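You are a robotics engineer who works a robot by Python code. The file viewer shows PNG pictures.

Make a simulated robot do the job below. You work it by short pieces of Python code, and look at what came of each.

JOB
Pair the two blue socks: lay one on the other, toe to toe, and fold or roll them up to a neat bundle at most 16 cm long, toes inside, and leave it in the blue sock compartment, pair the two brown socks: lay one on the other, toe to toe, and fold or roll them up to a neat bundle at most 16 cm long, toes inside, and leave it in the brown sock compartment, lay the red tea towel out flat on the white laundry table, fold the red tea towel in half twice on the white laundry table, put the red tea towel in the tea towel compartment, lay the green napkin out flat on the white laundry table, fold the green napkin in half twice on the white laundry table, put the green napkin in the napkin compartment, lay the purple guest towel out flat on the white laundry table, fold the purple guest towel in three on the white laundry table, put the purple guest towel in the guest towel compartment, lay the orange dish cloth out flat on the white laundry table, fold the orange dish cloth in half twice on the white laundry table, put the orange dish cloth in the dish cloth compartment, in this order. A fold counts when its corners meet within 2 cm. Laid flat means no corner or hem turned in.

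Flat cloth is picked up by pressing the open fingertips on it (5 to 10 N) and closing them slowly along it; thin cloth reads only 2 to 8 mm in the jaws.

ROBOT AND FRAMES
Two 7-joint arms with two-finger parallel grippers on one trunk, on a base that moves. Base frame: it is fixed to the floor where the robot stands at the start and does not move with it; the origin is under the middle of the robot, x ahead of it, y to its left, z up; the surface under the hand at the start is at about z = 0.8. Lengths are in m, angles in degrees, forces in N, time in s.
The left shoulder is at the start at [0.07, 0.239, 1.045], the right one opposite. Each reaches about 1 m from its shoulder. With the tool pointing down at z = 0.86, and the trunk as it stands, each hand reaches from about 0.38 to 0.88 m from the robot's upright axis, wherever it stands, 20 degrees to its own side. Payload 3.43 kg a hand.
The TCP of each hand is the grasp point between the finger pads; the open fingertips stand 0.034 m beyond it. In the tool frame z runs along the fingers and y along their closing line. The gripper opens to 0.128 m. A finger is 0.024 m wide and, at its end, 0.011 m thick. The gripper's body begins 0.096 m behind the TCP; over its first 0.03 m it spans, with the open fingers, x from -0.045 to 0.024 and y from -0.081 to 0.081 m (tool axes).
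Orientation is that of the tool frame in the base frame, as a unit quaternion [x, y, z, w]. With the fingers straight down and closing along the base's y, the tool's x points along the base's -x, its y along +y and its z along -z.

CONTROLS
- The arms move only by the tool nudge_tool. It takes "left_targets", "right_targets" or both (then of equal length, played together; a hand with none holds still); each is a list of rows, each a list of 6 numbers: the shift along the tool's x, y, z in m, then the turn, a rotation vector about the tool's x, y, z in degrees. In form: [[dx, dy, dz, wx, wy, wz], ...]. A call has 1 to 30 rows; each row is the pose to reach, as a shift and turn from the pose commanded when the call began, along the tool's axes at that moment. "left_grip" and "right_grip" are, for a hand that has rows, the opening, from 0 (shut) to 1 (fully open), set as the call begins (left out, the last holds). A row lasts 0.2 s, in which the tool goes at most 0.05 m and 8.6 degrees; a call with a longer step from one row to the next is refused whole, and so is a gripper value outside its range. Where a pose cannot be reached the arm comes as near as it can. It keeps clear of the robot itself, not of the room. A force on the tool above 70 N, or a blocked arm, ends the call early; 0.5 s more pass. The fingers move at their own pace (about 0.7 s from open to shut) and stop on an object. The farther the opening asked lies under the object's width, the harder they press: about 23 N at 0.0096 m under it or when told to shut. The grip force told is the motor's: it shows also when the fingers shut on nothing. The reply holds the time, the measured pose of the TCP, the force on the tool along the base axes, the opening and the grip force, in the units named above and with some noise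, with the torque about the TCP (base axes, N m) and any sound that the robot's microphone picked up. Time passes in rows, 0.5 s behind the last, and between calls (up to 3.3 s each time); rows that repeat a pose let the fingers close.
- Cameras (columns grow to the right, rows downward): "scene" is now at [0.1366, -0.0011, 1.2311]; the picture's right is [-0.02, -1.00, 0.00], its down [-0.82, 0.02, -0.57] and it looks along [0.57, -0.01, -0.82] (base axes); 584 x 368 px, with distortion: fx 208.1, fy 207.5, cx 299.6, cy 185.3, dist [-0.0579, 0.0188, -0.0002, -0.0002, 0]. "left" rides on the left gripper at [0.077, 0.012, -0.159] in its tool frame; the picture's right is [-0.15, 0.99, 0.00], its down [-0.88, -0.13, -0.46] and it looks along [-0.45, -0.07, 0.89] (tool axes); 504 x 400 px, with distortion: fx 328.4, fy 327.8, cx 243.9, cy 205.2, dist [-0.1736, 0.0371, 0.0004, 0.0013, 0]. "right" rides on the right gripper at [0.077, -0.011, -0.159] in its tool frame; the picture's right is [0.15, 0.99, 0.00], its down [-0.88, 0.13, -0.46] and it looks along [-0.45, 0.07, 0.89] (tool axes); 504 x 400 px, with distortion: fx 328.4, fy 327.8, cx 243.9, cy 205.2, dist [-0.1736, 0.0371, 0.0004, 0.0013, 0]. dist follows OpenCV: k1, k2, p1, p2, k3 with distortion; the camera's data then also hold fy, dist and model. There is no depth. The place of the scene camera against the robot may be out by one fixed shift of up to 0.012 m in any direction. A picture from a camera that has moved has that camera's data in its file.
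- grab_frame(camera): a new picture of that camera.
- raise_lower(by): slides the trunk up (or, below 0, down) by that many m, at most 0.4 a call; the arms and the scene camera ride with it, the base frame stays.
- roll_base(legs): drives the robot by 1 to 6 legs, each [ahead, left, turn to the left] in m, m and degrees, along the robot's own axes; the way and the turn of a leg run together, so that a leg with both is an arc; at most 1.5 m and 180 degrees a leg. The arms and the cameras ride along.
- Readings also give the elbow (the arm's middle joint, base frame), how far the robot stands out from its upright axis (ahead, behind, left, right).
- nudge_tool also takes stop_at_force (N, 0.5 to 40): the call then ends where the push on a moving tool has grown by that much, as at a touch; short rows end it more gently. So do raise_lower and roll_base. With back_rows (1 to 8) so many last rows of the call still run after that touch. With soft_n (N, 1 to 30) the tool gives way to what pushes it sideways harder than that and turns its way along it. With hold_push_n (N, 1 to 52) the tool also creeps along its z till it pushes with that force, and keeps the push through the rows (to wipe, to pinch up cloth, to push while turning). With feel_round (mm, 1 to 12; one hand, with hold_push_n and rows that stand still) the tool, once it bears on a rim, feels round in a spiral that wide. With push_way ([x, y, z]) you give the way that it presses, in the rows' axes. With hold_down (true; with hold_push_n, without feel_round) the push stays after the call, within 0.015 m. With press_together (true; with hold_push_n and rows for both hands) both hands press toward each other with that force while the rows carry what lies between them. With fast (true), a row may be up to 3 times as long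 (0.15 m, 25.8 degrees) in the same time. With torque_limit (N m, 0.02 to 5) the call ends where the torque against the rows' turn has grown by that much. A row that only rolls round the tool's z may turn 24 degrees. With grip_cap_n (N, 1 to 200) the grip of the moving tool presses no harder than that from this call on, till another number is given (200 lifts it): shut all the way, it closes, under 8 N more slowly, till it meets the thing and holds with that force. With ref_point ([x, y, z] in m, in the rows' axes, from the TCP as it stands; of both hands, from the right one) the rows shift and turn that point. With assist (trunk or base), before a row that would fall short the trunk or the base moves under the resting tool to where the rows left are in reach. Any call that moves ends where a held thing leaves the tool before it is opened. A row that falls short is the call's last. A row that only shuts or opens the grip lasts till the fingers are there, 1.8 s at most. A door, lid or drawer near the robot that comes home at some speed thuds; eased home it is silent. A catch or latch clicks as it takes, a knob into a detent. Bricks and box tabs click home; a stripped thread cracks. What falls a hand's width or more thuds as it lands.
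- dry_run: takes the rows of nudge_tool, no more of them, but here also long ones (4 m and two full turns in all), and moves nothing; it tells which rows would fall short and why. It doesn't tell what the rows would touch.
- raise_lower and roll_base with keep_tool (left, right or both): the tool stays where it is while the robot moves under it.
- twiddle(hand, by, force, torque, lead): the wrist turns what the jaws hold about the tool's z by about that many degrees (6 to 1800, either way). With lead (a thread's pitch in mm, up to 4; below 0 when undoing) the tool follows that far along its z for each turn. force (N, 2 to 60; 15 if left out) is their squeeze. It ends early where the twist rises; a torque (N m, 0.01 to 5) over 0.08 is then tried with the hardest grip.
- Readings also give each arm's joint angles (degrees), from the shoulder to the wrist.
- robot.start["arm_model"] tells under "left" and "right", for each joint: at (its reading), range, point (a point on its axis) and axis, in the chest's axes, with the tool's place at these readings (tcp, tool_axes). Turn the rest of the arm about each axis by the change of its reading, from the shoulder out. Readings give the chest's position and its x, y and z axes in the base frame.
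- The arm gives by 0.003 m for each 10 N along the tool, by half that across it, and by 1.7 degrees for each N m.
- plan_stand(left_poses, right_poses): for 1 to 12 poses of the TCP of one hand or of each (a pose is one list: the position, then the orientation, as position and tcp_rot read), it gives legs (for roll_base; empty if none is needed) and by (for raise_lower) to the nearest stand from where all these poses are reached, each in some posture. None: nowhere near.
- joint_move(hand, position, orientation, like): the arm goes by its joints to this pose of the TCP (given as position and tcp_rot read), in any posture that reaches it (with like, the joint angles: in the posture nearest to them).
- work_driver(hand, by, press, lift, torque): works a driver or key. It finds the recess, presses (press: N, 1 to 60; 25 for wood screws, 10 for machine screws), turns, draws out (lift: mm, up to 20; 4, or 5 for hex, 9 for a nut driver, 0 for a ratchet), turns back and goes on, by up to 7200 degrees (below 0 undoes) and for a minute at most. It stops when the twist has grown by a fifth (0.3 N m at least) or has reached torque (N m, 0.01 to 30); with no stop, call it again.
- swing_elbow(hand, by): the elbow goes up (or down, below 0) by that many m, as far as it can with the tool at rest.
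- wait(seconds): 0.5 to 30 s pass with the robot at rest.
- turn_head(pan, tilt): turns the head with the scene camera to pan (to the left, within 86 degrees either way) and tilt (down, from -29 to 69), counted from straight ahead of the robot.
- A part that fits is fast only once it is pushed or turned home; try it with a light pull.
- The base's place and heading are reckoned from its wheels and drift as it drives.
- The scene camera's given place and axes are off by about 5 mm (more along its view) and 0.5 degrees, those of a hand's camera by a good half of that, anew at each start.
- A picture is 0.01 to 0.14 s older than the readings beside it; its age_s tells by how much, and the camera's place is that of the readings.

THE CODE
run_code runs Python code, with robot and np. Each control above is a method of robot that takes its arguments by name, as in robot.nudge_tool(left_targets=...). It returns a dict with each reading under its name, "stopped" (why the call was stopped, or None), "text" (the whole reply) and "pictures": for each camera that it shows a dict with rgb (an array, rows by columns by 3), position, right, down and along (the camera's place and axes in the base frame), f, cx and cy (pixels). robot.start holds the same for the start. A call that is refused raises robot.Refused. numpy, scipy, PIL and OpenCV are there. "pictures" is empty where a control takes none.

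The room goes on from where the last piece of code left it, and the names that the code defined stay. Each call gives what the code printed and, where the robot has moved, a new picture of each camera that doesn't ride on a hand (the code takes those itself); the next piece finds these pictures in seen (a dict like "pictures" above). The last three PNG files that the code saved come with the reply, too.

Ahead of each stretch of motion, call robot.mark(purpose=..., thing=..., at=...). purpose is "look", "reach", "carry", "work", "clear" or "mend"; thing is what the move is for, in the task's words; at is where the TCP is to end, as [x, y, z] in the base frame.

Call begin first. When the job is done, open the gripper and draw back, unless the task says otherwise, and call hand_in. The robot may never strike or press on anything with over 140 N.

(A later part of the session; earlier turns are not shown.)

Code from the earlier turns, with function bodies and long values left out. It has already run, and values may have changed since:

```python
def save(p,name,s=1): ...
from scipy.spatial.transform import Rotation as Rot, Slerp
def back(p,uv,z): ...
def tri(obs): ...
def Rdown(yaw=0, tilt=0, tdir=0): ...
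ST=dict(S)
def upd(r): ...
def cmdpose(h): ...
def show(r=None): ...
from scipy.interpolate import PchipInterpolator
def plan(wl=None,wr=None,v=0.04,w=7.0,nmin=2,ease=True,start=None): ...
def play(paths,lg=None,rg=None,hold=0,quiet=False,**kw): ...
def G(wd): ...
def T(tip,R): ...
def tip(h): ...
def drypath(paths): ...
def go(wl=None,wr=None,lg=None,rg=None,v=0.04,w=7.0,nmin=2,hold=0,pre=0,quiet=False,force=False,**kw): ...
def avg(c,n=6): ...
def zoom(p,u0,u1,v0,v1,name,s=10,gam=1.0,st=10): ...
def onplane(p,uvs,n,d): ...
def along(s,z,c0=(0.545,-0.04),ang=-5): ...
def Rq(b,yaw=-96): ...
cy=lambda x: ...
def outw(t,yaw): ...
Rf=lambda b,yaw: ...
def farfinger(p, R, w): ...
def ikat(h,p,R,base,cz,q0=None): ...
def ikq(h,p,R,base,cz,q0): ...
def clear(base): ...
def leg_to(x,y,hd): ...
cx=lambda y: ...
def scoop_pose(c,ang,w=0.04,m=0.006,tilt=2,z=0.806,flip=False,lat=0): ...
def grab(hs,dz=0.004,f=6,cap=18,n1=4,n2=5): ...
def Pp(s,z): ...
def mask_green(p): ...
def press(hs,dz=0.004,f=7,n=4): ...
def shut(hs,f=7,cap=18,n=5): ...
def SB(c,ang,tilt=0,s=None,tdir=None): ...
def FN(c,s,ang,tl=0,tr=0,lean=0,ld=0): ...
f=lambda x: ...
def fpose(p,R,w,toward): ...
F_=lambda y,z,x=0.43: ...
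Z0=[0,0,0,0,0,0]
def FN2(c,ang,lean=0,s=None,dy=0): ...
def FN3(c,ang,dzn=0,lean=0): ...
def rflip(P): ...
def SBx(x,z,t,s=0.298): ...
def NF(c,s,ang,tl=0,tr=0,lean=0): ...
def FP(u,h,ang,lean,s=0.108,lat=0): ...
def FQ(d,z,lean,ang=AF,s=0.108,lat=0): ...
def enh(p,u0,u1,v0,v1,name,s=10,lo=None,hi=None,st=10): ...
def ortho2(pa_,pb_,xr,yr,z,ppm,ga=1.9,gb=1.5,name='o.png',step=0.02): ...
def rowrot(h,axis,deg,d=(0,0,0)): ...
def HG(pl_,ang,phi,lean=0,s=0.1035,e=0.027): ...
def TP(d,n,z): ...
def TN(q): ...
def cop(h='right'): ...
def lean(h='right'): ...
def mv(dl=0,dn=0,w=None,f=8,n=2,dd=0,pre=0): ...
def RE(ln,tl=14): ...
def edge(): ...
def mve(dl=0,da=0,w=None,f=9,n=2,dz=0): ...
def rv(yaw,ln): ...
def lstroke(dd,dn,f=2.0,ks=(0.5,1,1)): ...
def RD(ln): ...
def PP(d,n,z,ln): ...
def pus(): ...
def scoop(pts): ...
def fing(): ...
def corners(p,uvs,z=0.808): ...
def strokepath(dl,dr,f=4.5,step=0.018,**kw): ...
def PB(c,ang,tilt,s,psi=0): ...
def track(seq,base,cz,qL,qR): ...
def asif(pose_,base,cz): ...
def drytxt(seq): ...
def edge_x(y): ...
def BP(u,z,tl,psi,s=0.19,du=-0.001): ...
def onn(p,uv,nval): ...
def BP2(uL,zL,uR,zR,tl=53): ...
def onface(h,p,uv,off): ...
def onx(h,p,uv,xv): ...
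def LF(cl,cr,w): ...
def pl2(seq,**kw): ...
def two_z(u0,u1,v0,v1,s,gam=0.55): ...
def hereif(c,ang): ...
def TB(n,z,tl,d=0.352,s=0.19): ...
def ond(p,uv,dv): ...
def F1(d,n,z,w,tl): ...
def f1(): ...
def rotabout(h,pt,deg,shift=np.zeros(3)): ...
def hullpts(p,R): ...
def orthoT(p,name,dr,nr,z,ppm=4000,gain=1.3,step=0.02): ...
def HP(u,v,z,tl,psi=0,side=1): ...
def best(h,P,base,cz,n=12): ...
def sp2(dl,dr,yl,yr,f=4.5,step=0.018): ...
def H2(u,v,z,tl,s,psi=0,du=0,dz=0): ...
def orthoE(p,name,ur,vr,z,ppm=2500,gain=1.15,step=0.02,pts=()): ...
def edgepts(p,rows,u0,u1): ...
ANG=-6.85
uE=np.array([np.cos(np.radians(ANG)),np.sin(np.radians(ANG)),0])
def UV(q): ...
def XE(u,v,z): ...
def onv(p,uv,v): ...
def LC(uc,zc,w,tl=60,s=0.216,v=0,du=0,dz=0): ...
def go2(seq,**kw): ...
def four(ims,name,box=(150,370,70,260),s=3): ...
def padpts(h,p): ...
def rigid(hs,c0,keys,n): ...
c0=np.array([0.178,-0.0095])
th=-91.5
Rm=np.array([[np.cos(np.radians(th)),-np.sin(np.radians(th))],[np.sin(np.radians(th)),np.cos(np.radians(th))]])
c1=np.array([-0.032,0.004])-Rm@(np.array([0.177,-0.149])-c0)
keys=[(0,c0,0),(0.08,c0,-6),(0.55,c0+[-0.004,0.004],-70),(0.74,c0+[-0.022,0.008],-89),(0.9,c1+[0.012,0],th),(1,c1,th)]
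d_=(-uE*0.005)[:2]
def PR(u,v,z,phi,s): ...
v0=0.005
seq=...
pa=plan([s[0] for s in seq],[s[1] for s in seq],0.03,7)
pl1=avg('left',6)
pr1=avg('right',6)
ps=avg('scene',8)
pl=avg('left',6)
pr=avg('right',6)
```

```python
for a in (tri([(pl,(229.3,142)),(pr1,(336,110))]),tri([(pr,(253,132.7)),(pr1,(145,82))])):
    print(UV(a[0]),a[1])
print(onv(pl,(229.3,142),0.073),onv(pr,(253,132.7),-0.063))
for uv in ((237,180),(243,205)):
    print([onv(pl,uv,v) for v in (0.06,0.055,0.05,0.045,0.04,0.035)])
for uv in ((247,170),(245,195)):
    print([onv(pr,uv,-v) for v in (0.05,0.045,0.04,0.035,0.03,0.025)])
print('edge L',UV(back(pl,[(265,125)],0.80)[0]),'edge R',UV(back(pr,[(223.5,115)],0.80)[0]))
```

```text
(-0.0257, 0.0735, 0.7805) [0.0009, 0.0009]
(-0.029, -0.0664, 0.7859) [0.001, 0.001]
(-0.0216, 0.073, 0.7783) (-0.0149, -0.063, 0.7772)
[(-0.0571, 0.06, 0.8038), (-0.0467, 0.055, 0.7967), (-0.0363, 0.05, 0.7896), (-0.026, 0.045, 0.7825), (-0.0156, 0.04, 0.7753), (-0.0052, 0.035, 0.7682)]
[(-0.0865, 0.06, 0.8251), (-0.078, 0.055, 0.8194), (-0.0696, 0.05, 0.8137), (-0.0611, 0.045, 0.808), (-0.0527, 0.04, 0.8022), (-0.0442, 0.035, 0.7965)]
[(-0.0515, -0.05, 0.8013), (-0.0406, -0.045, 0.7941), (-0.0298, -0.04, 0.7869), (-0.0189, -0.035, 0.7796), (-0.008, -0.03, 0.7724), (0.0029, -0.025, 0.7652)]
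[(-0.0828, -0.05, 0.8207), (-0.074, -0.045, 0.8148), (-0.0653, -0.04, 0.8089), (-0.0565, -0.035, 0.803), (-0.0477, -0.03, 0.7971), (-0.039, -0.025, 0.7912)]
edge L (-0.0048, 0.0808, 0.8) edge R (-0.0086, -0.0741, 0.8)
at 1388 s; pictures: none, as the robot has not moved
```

```python
def LC2(l,r_,w,s=0.106,v=0.0045,tl=60): return LC(l[0],l[1],w,tl,s,v)[0],LC(r_[0],r_[1],w,tl,s,v)[1]
w=0.064
go2([LC2((-0.05,0.763),(-0.05,0.765),w),LC2((-0.025,0.760),(-0.025,0.763),w),LC2((-0.0085,0.761),(-0.0105,0.764),w)],lg=G(w),rg=G(w),v=0.01,hold=1,quiet=True)
print(UV(tip('left')),UV(tip('right')),ST['left_contact_force'],ST['right_contact_force'])
p1l=avg('left',3); p1r=avg('right',3)
go2([LC2((-0.008,0.7706),(-0.010,0.775),w),LC2((-0.0138,0.781),(-0.014,0.784),w),LC2((-0.0165,0.793),(-0.0158,0.793),w)],v=0.005)
pl=avg('left',4); pr=avg('right',4)
four([p1l,p1r,pl,pr],'a.png',box=(140,370,90,260)); print(padpts('left',pl),padpts('right',pr))
```

```text
(0.0071, 0.0577, 0.7893) (0.0061, -0.0496, 0.7908) [0.8, 0.7, 0.4] [0.3, -0.2, -0.5]
t 1392.4 stopped: None | chest [-0.2568, -0.1509, 1.3562] base [-0.2581, -0.1518, -5.4]
  left [0.1232, -0.1216, 0.8359] q [0.648, 0.575, 0.331, 0.375] F [-0.1, -0.6, 0.3] w 0.0638 gf 0.1 J [25.4, 26.1, -103.6, 119.5, -40.9, -98.6, 6.7]
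  right [0.1111, -0.2258, 0.8373] q [-0.574, 0.648, -0.374, 0.333] F [0.0, -0.6, -0.5] w 0.064 gf 0.0 J [22.4, 22.0, -100.1, 117.4, -41.6, -101.4, 4.6]
  >> left joints allow a turn about the tool's z of: [140.0, -160.0] / right joints allow a turn about the tool's z of: [150.0, -140.0]
[[[187.4, 166.7], [195.2, 200.9]], [[184.9, 172.4], [193.3, 207.8]], [[182.2, 178.6], [191.1, 215.3]], [[179.3, 185.4], [188.8, 223.5]]] [[[297.4, 163.0], [289.7, 196.8]], [[299.9, 168.7], [291.6, 203.8]], [[302.6, 175.0], [293.8, 211.3]], [[305.5, 182.0], [296.1, 219.6]]]
at 1392 s; pictures: scene, a.png
```

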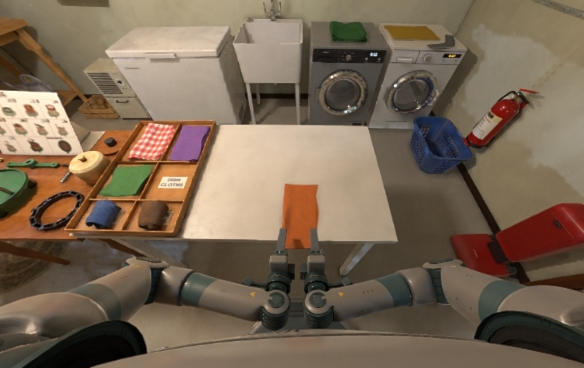

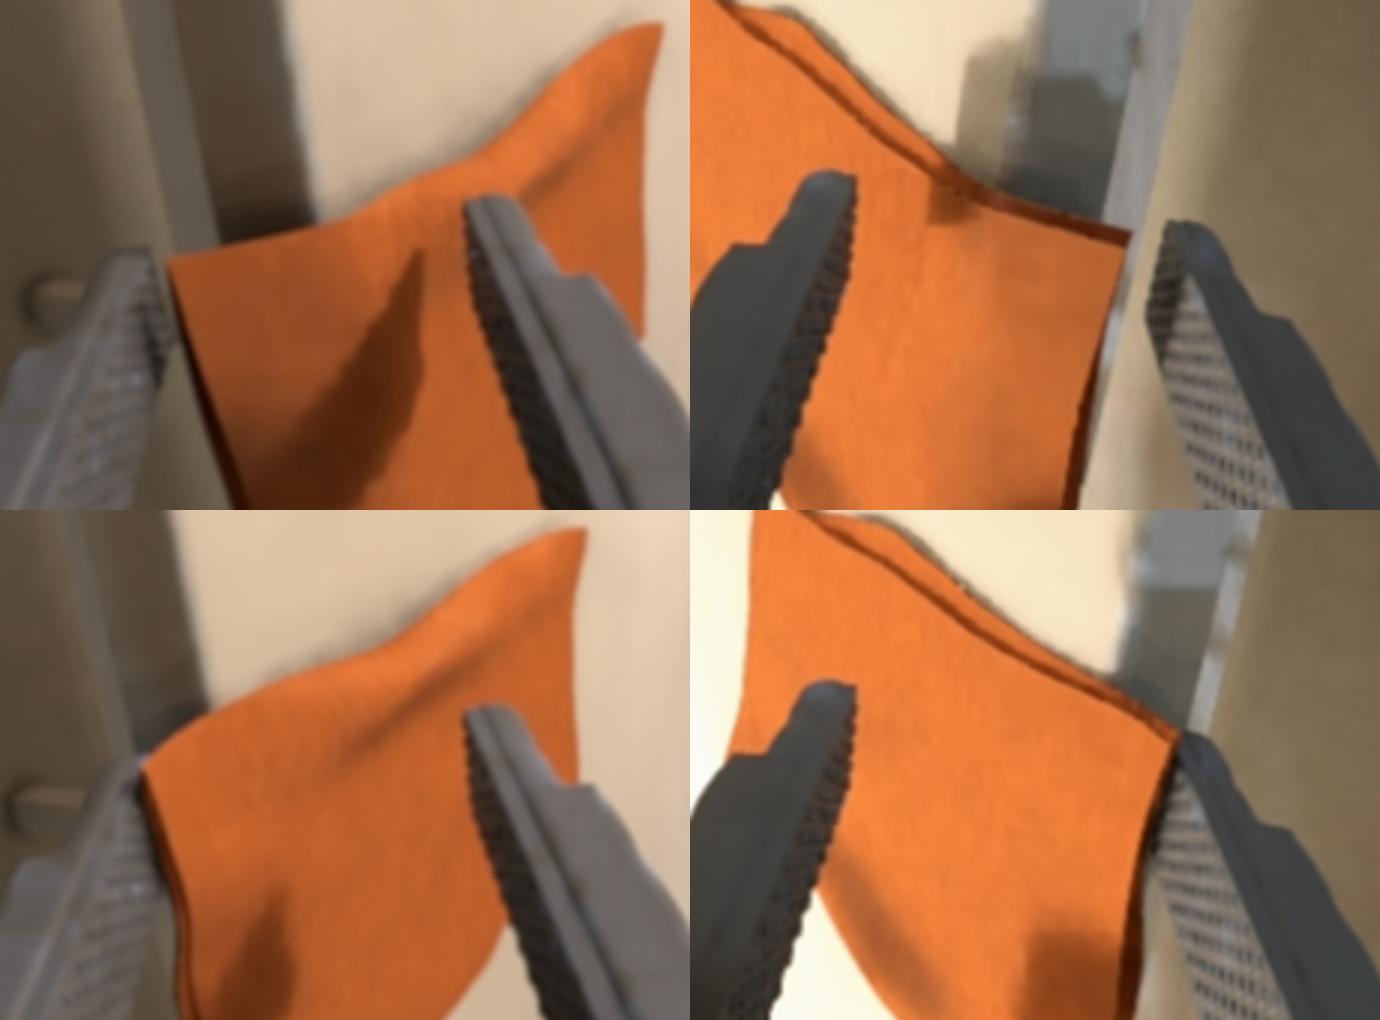

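```python
r=upd(robot.nudge_tool(left_targets=[Z0]*3,right_targets=[Z0]*3,left_grip=0,right_grip=0,grip_cap_n=18)); show(r)
pl=avg('left',6); pr=avg('right',6); ps=avg('scene',8)
print(UV(tip('left')),UV(tip('right')))
four([pl,pr],'a.png',box=(170,330,90,230),s=5)
orthoE(ps,'b.png',(-0.08,0.3),(-0.15,0.15),0.802,ppm=2400); print(padpts('left',pl),padpts('right',pr))
orthoE(pl1,'c.png',(0.1,0.29),(-0.1,0.1),0.804,ppm=4500,gain=1.3,step=0.01)
```

```text
t 1395.0 stopped: None | chest [-0.2568, -0.1509, 1.3562] base [-0.2581, -0.1518, -5.4]
  left [0.1229, -0.1215, 0.836] q [0.644, 0.577, 0.334, 0.375] F [0.1, -0.2, 0.1] w 0.0028 gf 22.8 J [25.1, 25.9, -103.3, 119.4, -41.1, -98.9, 6.7]
  right [0.1109, -0.2256, 0.8373] q [-0.574, 0.648, -0.374, 0.332] F [0.1, 0.4, 0.1] w 0.0026 gf 22.5 J [22.3, 22.0, -99.9, 117.4, -41.6, -101.4, 4.5]
  >> left joints allow a turn about the tool's z of: [140.0, -160.0] / right joints allow a turn about the tool's z of: [150.0, -140.0]
(-0.0007, 0.0576, 0.8192) (-0.0002, -0.0474, 0.8203)
[[[237.2, 164.0], [242.8, 198.5]], [[237.0, 169.5], [242.8, 205.4]], [[236.7, 175.6], [242.8, 212.8]], [[236.4, 182.4], [242.8, 220.9]]] [[[249.4, 156.1], [243.8, 190.7]], [[249.6, 161.6], [243.7, 197.5]], [[249.9, 167.7], [243.7, 204.9]], [[250.2, 174.4], [243.7, 213.0]]]
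at 1395 s; pictures: scene, a.png, b.png, c.png
```

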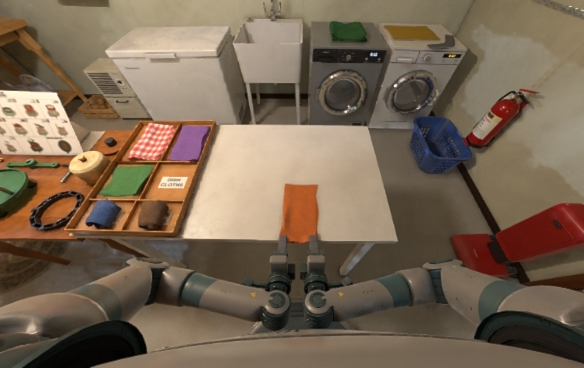

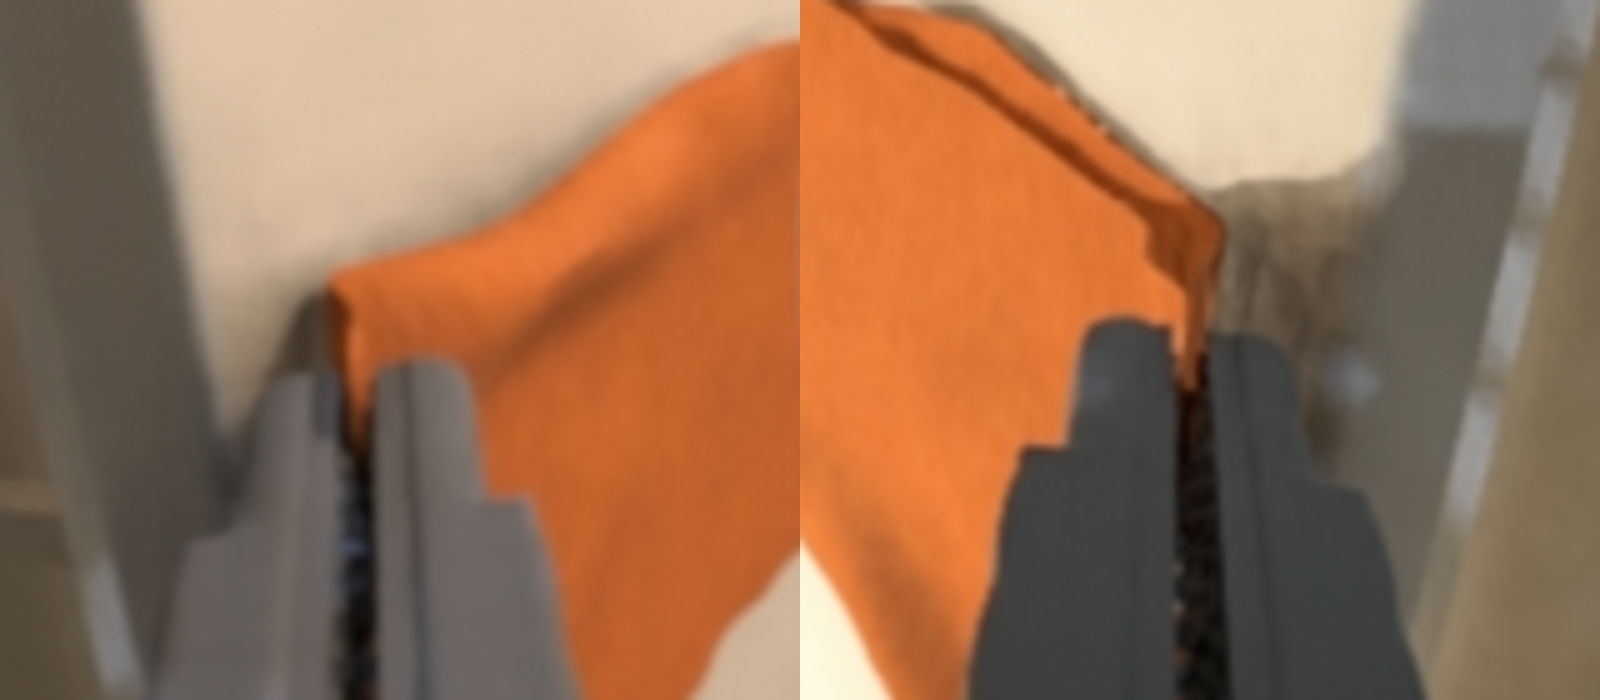

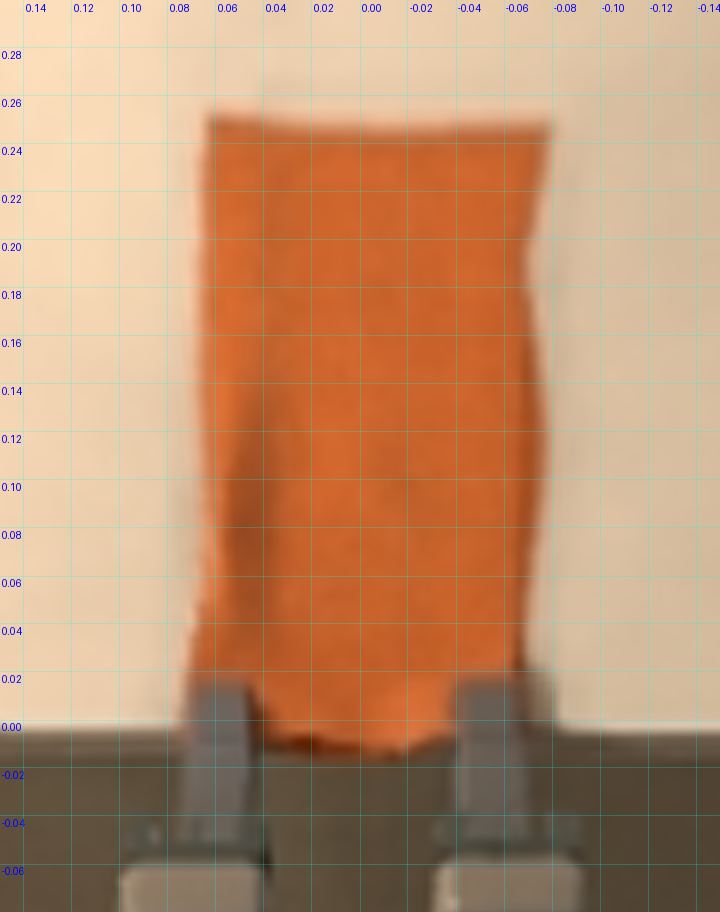

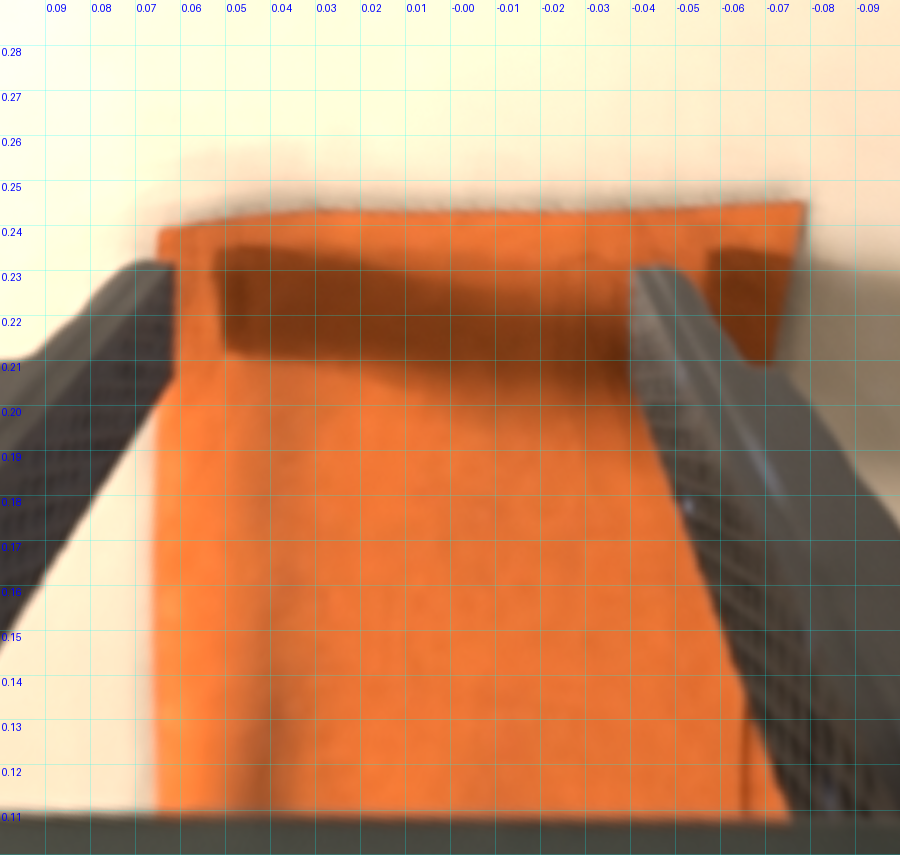

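```python
arc=[(0.011,0.042,50,0.0045),(0.031,0.077,36,0.003),(0.065,0.104,18,0.001),(0.104,0.116,0,-0.0005),(0.141,0.106,-10,-0.002),(0.177,0.078,-17,-0.003),(0.201,0.046,-22,-0.0035),(0.209,0.027,-24,-0.0035)]
seq=[H2(u,v,0.8+h,tl,0.107) for u,h,tl,v in arc]
robot.mark(purpose='work',thing='orange dish cloth',at=list(H2(0.215,-0.0035,0.818,-25,0.107)[0][0]))
go2(seq,v=0.018,w=6)
pl=avg('left',6); pr=avg('right',6); ps=avg('scene',8)
print(UV(tip('left')),UV(tip('right')))
orthoE(pl,'a.png',(0.07,0.27),(-0.09,0.10),0.806,ppm=5000,gain=1.3,step=0.01); orthoE(pr,'b.png',(0.07,0.27),(-0.11,0.08),0.806,ppm=5000,gain=1.5,step=0.01)
orthoE(ps,'c.png',(0.06,0.3),(-0.13,0.13),0.806,ppm=3000,gain=1.5)
```

```text
t 1399.8 stopped: None | chest [-0.2528, -0.1511, 1.3571] base [-0.2581, -0.1518, -5.4]
  left [0.3721, -0.1611, 0.8572] q [0.734, 0.647, -0.136, -0.156] F [0.2, 0.0, 0.3] w 0.0028 gf 23.0 J [61.5, 2.9, -74.2, 43.5, 74.8, -97.6, -52.9]
  right [0.3609, -0.2653, 0.8578] q [-0.65, 0.731, 0.155, -0.136] F [-1.5, 0.1, -0.3] w 0.0026 gf 23.0 J [60.4, 5.5, -72.0, 47.0, 74.2, -97.9, -49.2]
  >> left joints allow a turn about the tool's z of: [110.0, -150.0] / right joints allow a turn about the tool's z of: [150.0, -120.0]
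(0.2082, 0.048, 0.8261) (0.2095, -0.0569, 0.8267)
at 1400 s; pictures: scene, a.png, b.png, c.png
```

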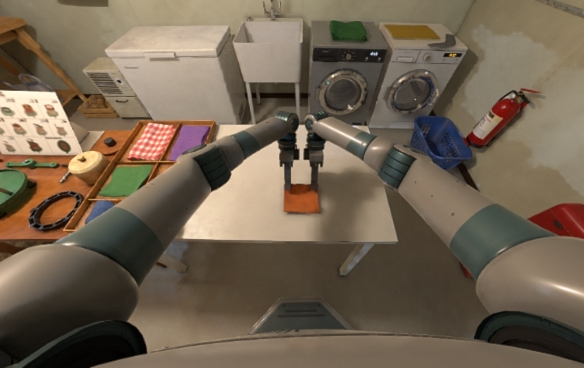

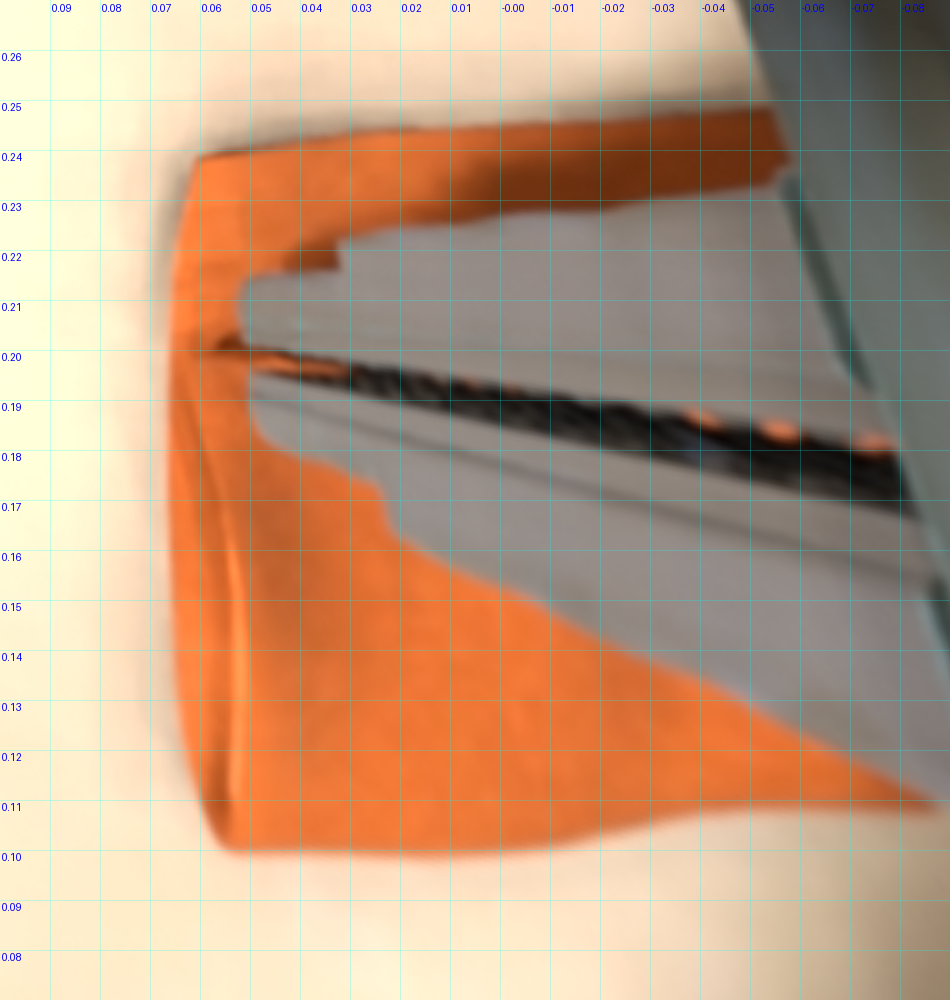

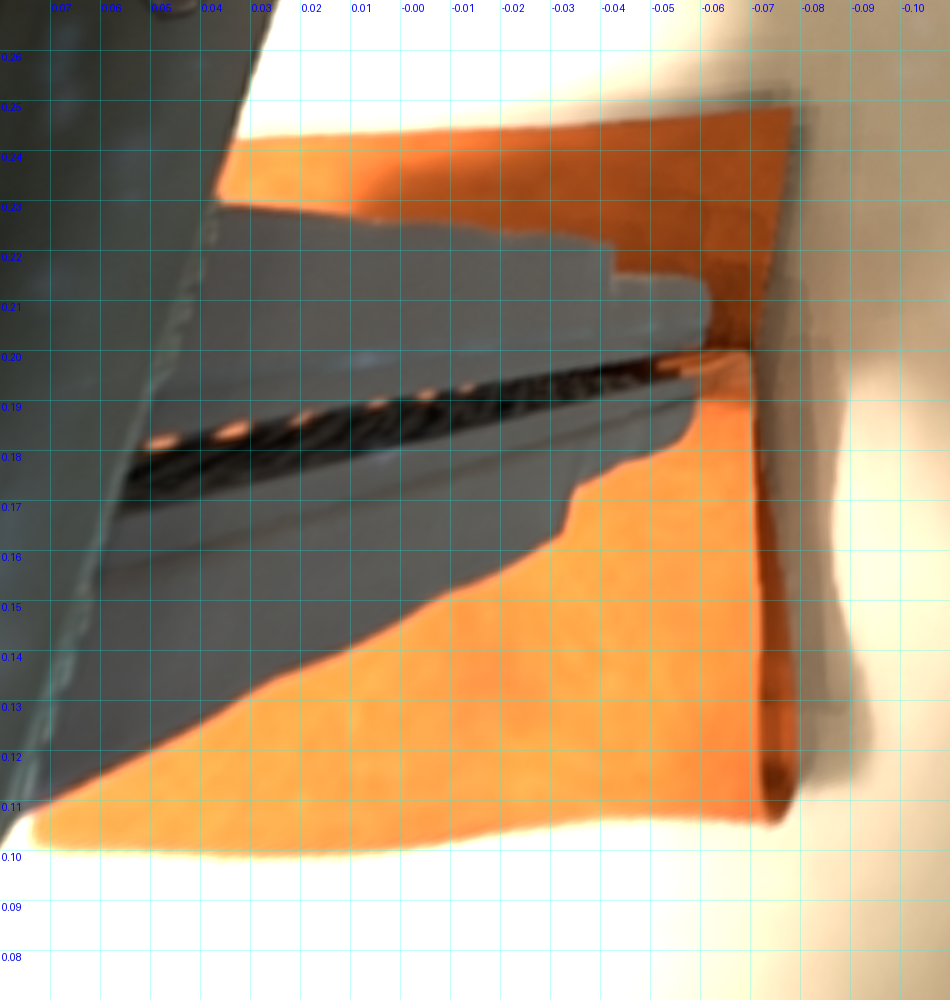

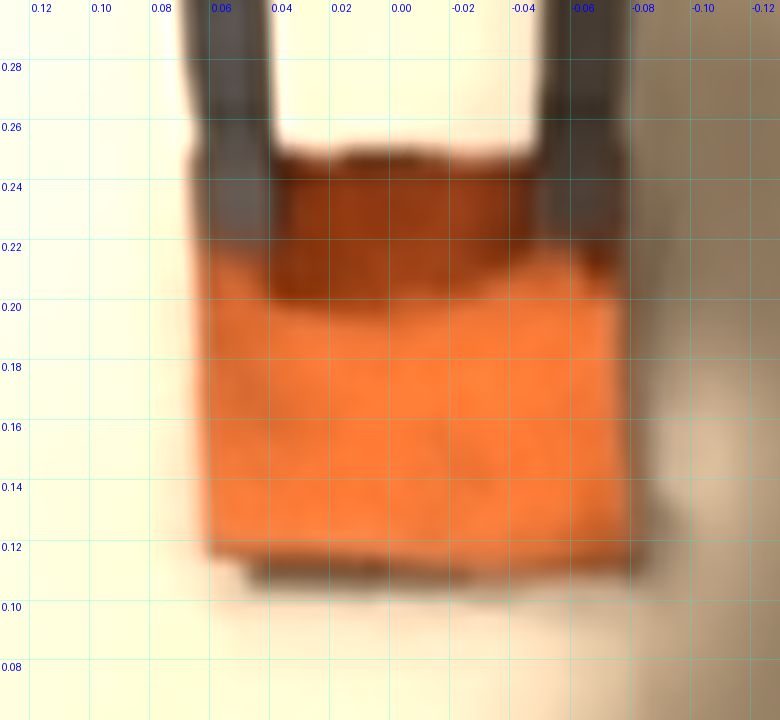

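```python
go2([H2(0.216,-0.0035,0.818,-25,0.107,du=-0.0015,dz=0.0015)],v=0.008,quiet=True)
robot.mark(purpose='clear',thing='orange dish cloth',at=list(H2(0.235,-0.0035,0.86,-5,0.107)[0][0]))
sq=[H2(0.218,-0.0035,0.821,-23,0.107,du=-0.0015,dz=0.0015),H2(0.236,-0.0035,0.823,-16,0.107,du=-0.0015,dz=0.0015)]
pa=plan([s[0] for s in sq],[s[1] for s in sq],v=0.005,w=3)
assert drypath(pa)
play(pa,lg=G(0.04),rg=G(0.04))
pl=avg('left',6); pr=avg('right',6); ps=avg('scene',8)
four([pl,pr],'a.png',box=(110,390,80,260),s=3)
orthoE(ps,'c.png',(0.06,0.3),(-0.13,0.13),0.806,ppm=3000,gain=1.5)
```

```text
t 1403.3 stopped: None | chest [-0.2527, -0.1508, 1.3571] base [-0.2581, -0.1518, -5.4]
  left [0.3922, -0.1623, 0.8578] q [0.743, 0.655, -0.094, -0.103] F [-0.3, 0.5, -0.3] w 0.04 gf 0.0 J [61.2, 5.8, -74.4, 50.7, 70.7, -92.7, -49.3]
  right [0.3823, -0.2685, 0.8535] q [-0.657, 0.74, 0.105, -0.096] F [-0.4, 0.0, 1.0] w 0.0397 gf 0.0 J [60.3, 6.7, -72.7, 50.6, 69.8, -93.0, -47.2]
  >> left joints allow a turn about the tool's z of: [120.0, -160.0] / right joints allow a turn about the tool's z of: [150.0, -120.0]
at 1403 s; pictures: scene, a.png, c.png
```

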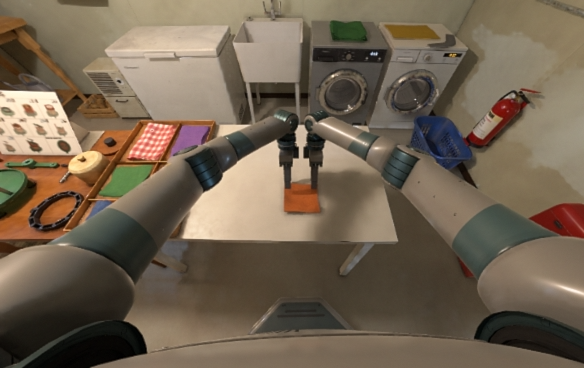

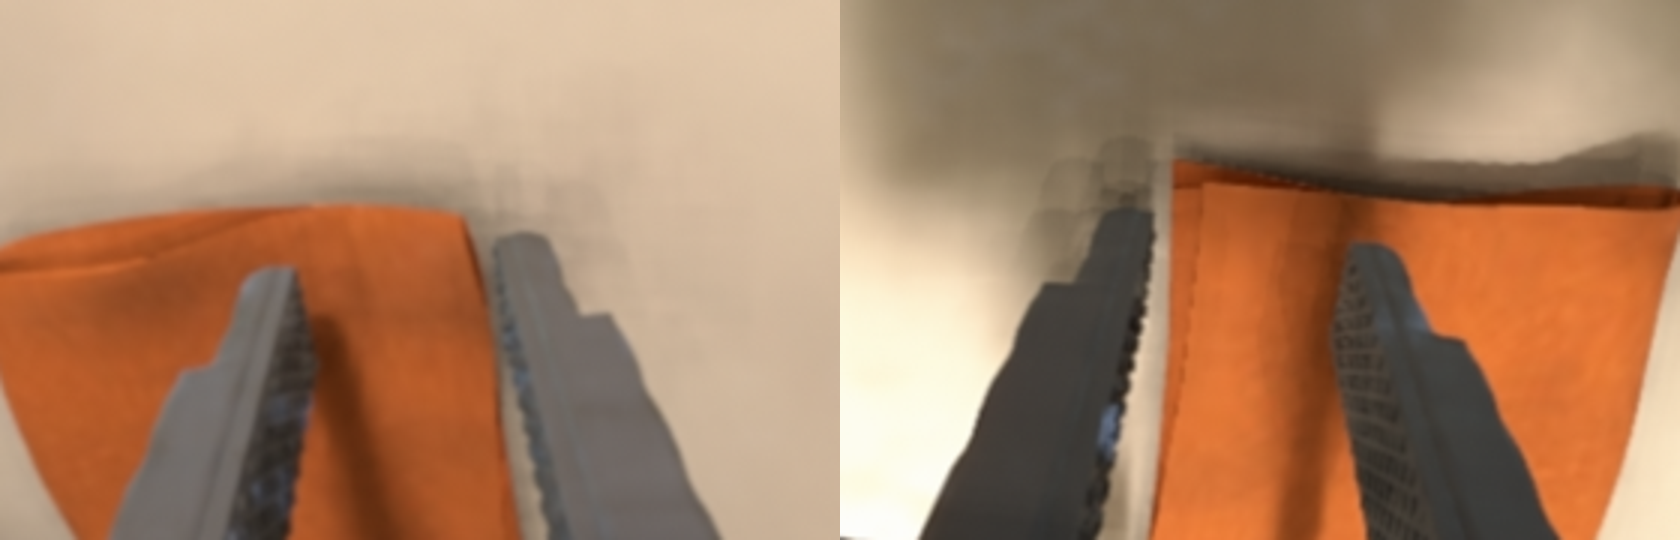

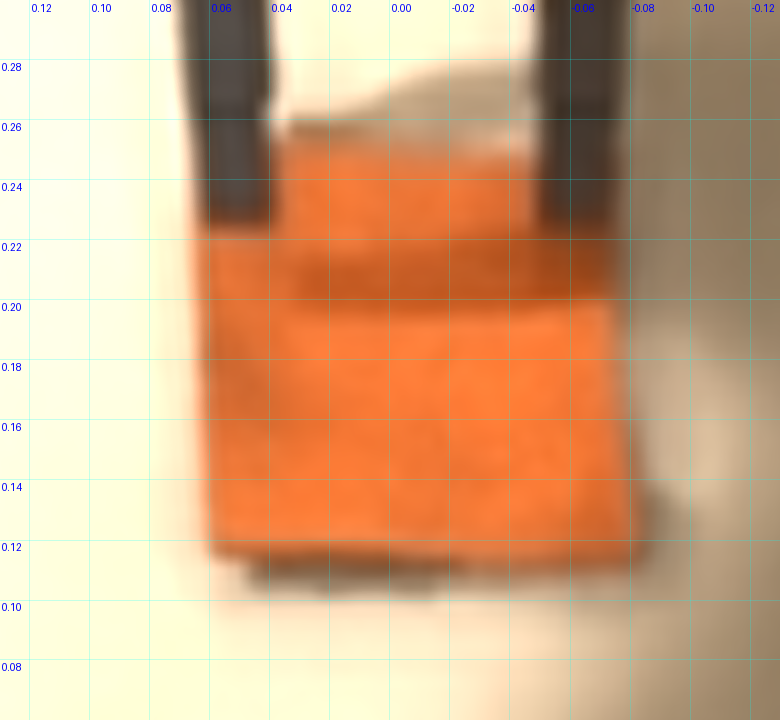

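```python
go2([H2(0.245,-0.0035,0.84,-11,0.107),H2(0.235,-0.0035,0.87,-2,0.15)],lg=G(0.07),rg=G(0.07),v=0.02)
pl=avg('left',8); pr=avg('right',8); ps=avg('scene',10)
orthoE(pl,'a.png',(0.08,0.27),(-0.10,0.09),0.808,ppm=5000,gain=1.2,step=0.01); orthoE(pr,'b.png',(0.08,0.27),(-0.10,0.09),0.808,ppm=5000,gain=1.3,step=0.01)
orthoE(ps,'c.png',(0.06,0.3),(-0.13,0.13),0.808,ppm=3000,gain=1.4); plA,prA=pl,pr; print(UV(pl['position']),UV(pr['position']))
```

```text
t 1405.6 stopped: None | chest [-0.2539, -0.1511, 1.3566] base [-0.2581, -0.1518, -5.4]
  left [0.3891, -0.14, 0.9037] q [0.747, 0.664, -0.008, -0.016] F [0.4, 0.0, -0.7] w 0.0699 gf 0.1 J [62.1, 17.3, -76.7, 77.8, 64.4, -89.7, -33.9]
  right [0.3694, -0.2879, 0.9043] q [-0.663, 0.749, 0.014, -0.011] F [0.3, 0.1, 0.0] w 0.0697 gf 0.0 J [60.5, 18.7, -74.2, 79.7, 63.2, -90.9, -31.1]
  >> left joints allow a turn about the tool's z of: [140.0, -240.0] / right joints allow a turn about the tool's z of: [230.0, -140.0]
(0.2535, 0.1471, 1.0639) (0.2526, -0.1559, 1.0639)
at 1406 s; pictures: scene, a.png, b.png, c.png
```

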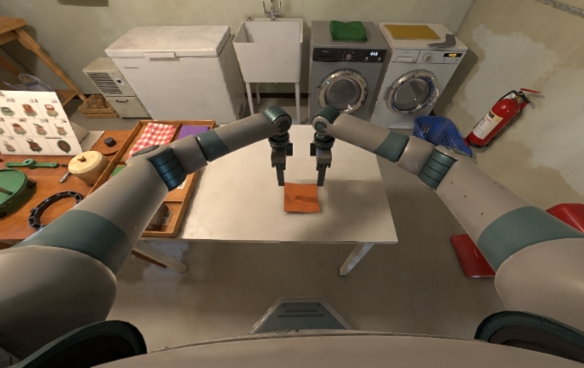

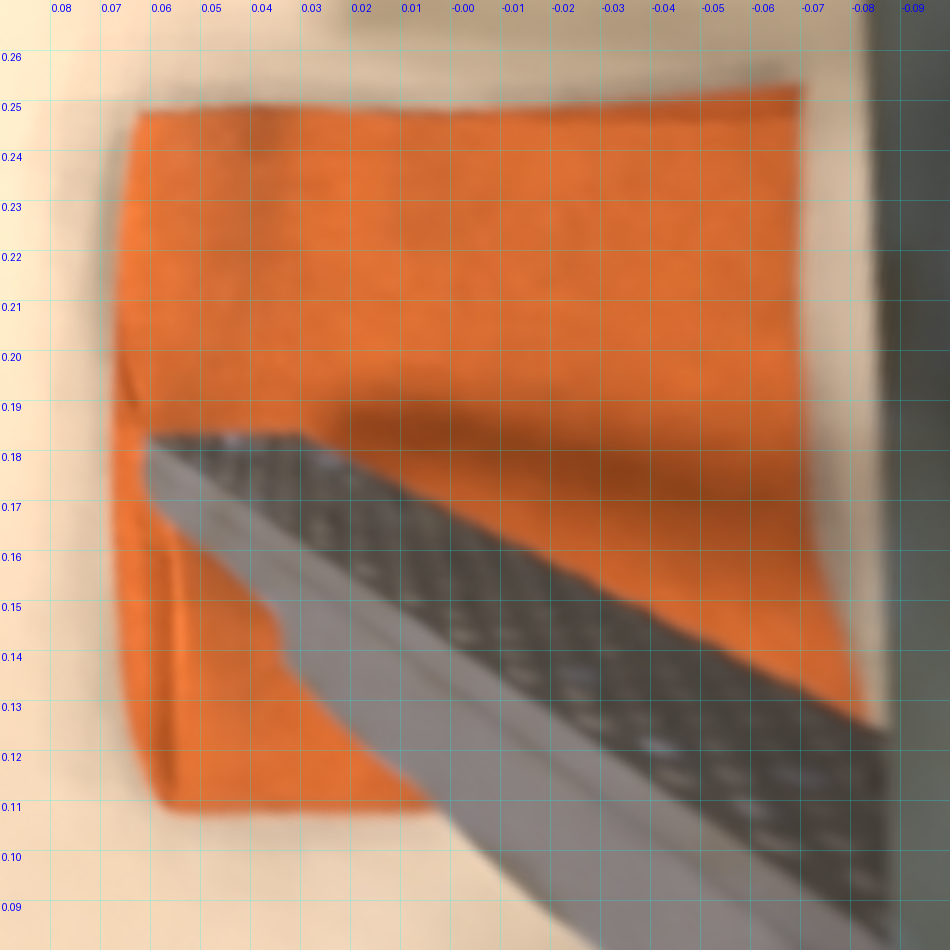

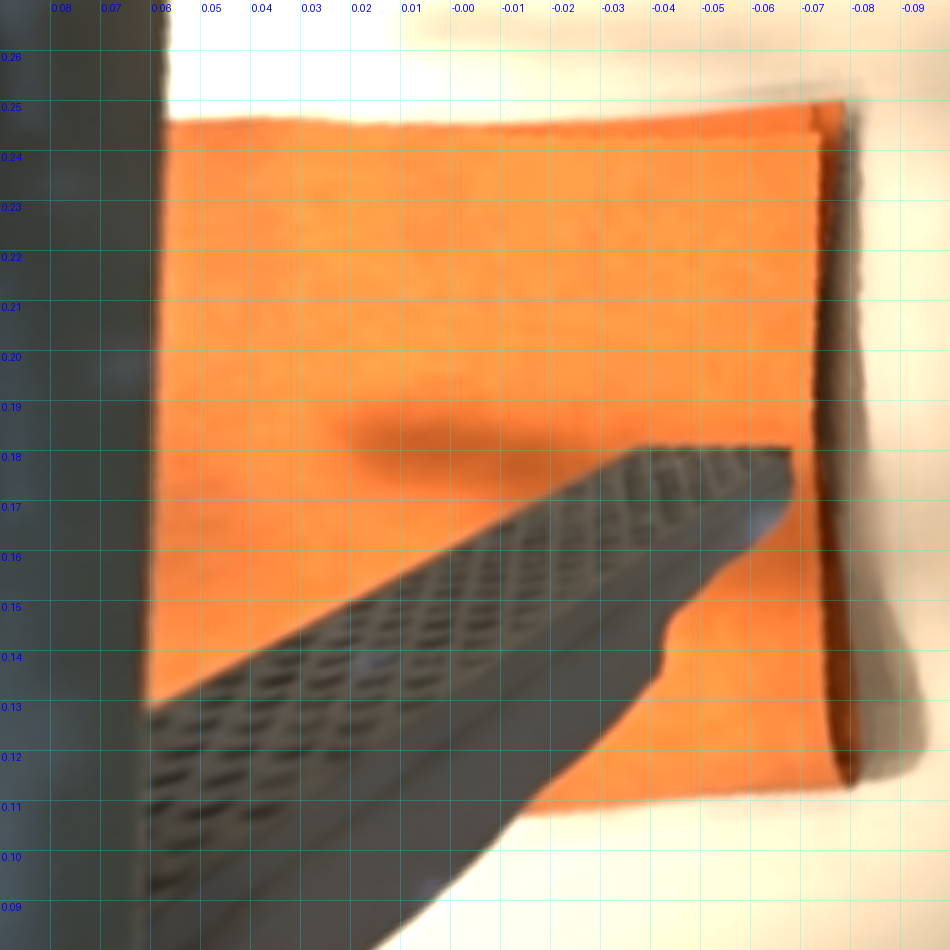

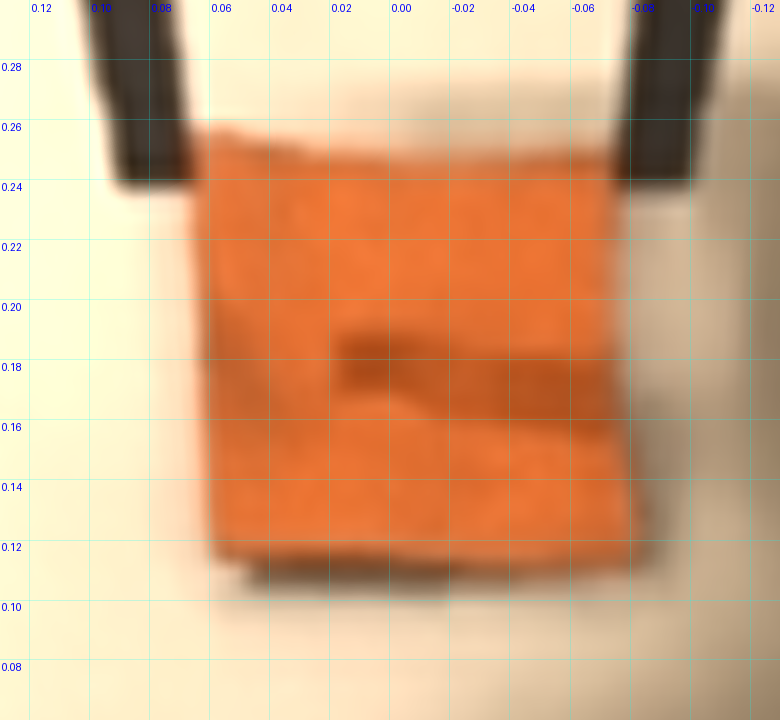

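```python
def HY(u,v,z,yaw): return T(XE(u,v,z),Rdown(ANG+yaw))
robot.mark(purpose='reach',thing='orange dish cloth',at=list(HY(0.199,-0.012,0.805,-180)[0]))
go(wl=[HY(0.225,0.06,0.868,-115),HY(0.205,0.0,0.855,-168),HY(0.199,-0.012,0.835,-180)],wr=[HP(0.20,-0.16,0.875,5,0,-1),HP(0.12,-0.23,0.88,10,0,-1),HP(0.08,-0.24,0.88,15,0,-1)],v=0.035,w=8)
pl=avg('left',8)
orthoE(pl,'a.png',(0.12,0.28),(-0.10,0.09),0.806,ppm=5500,gain=1.3,step=0.01); zoom(pl,120,380,90,190,'b.png',s=5,gam=0.8); print(UV(pl['position'])); plB=pl
```

```text
t 1409.6 stopped: None | chest [-0.2557, -0.1525, 1.3567] base [-0.2581, -0.1518, -5.4]
  left [0.3432, -0.2186, 0.8704] q [0.998, -0.061, -0.001, -0.001] F [0.1, -0.3, -0.3] w 0.0699 gf 0.1 J [65.1, 10.6, -90.3, 77.9, 66.8, -80.3, -112.5]
  right [0.1908, -0.4298, 0.9141] q [-0.657, 0.743, -0.096, 0.086] F [0.2, -0.3, -0.1] w 0.0697 gf 0.1 J [47.2, 50.5, -76.4, 128.4, 42.0, -86.7, -13.2]
  >> left joints allow a turn about the tool's z of: [60.0, -320.0] / right joints allow a turn about the tool's z of: [230.0, -200.0]
(0.2778, -0.0234, 1.0295)
at 1410 s; pictures: scene, a.png, b.png
```

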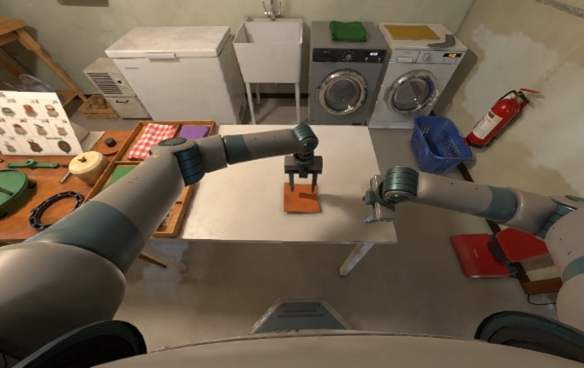

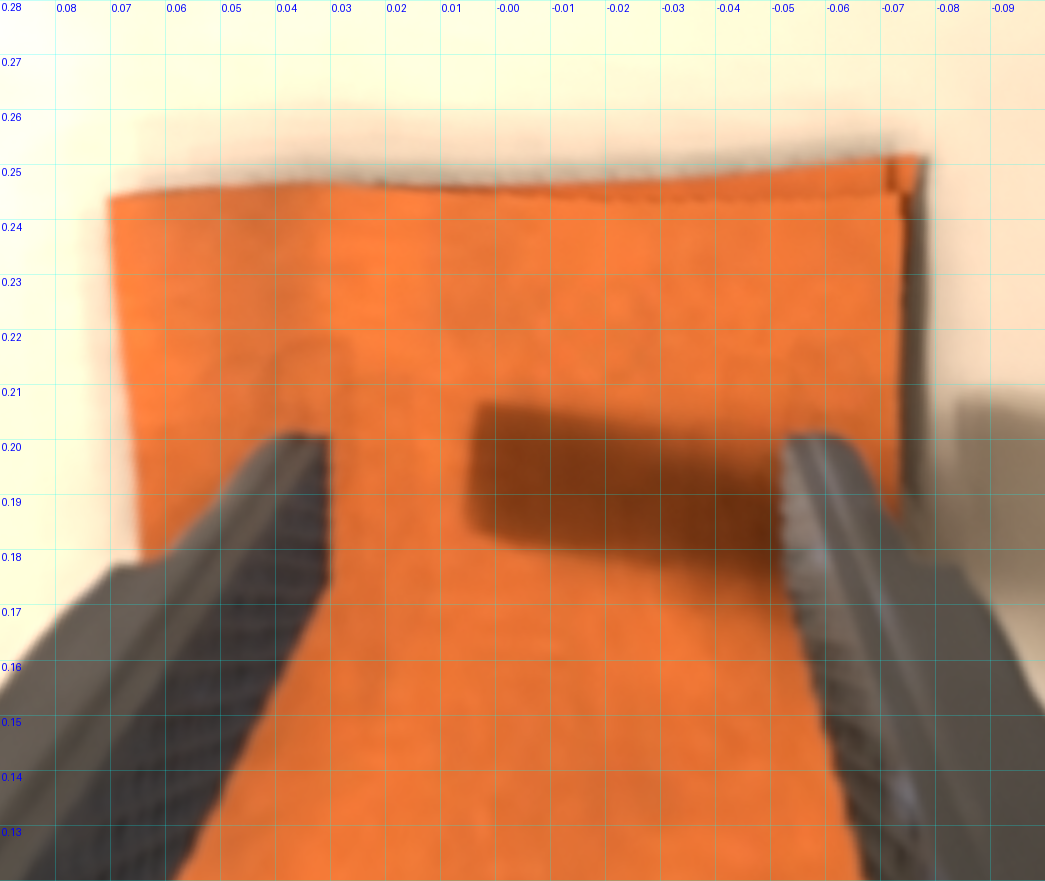

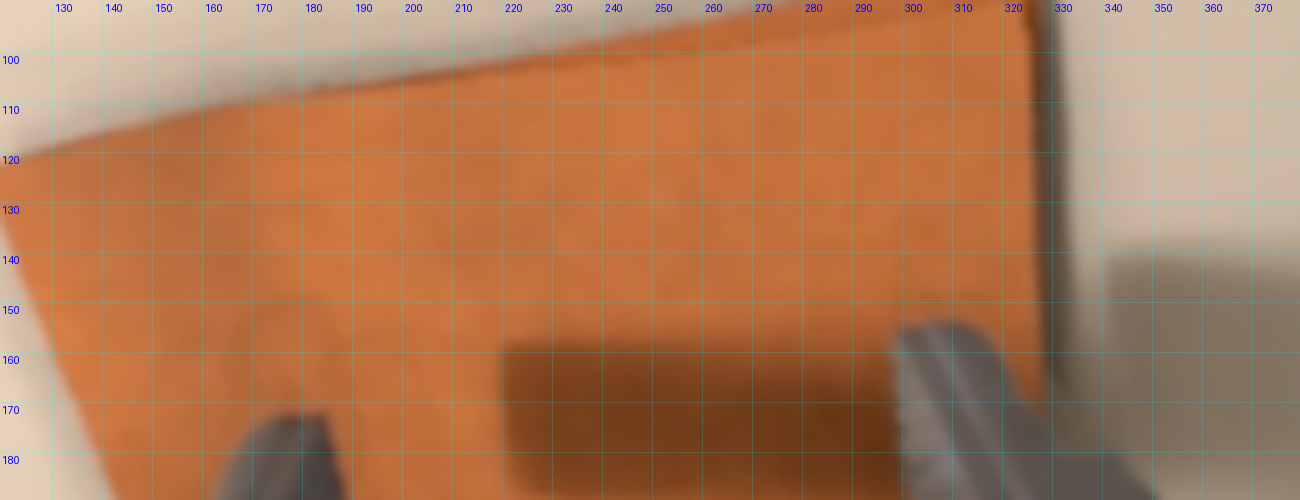

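```python
go(wl=[HY(0.1985,-0.012,0.809,-180)],v=0.012,quiet=True)
c0=np.array([0.1985,-0.012]); c1=np.array([0.014,0.004])
keys=[(0,c0,0),(0.06,c0,7),(0.5,np.array([0.16,-0.004]),122),(0.73,np.array([0.105,0.002]),176),(0.92,c1+[0.016,0],180),(1,c1,180)]
assert drypath(rigid(('left',),c0,keys,30))
robot.mark(purpose='work',thing='orange dish cloth',at=list(HY(0.014,0.004,0.805,0)[0]))
press(['left'],dz=0.003,f=5,n=3)
pa=rigid(('left',),c0,keys,32); sq=[cmdpose('left')]+pa['left']
print(max(np.degrees(Rot.from_matrix(a[1].T@b_[1]).magnitude()) for a,b_ in zip(sq[:-1],sq[1:])))
pa=rigid(('left',),c0,keys,38)
play(pa,hold_push_n=4.5)
print(UV(tip('left')))
pl=avg('left',6); pr=avg('right',6); ps=avg('scene',8)
orthoE(pl,'a.png',(-0.06,0.13),(-0.1,0.1),0.804,ppm=4500,gain=1.3,step=0.01); save(pr,'b.png',2)
```

```text
left [ 0.3415 -0.2165  0.8384] F [0.2 1.1 7.6] mean [-0.38  0.65  4.82] tq [-0.06  0.04 -0.02] centre of pressure -0.0062 -0.0128 zaxis [ 0.0053 -0.0123 -0.9999]
9.368305351965402
t 1420.5 stopped: None | chest [-0.2556, -0.152, 1.3574] base [-0.2581, -0.1518, -5.4]
  left [0.1611, -0.1812, 0.8389] q [0.057, 0.998, 0.008, -0.006] F [1.2, 0.1, 4.4] w 0.0698 gf 0.0 J [27.9, 12.0, -60.4, 108.0, 32.1, -110.6, 66.7]
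  right [0.1897, -0.4291, 0.9137] q [-0.657, 0.743, -0.097, 0.086] F [-0.1, -0.2, -0.4] w 0.0697 gf 0.0 J [47.1, 50.5, -76.5, 128.2, 42.0, -86.6, -13.3]
  >> left joints allow a turn about the tool's z of: [290.0, -110.0]
(0.0144, 0.0032, 0.8049)
at 1420 s; pictures: scene, a.png, b.png
```

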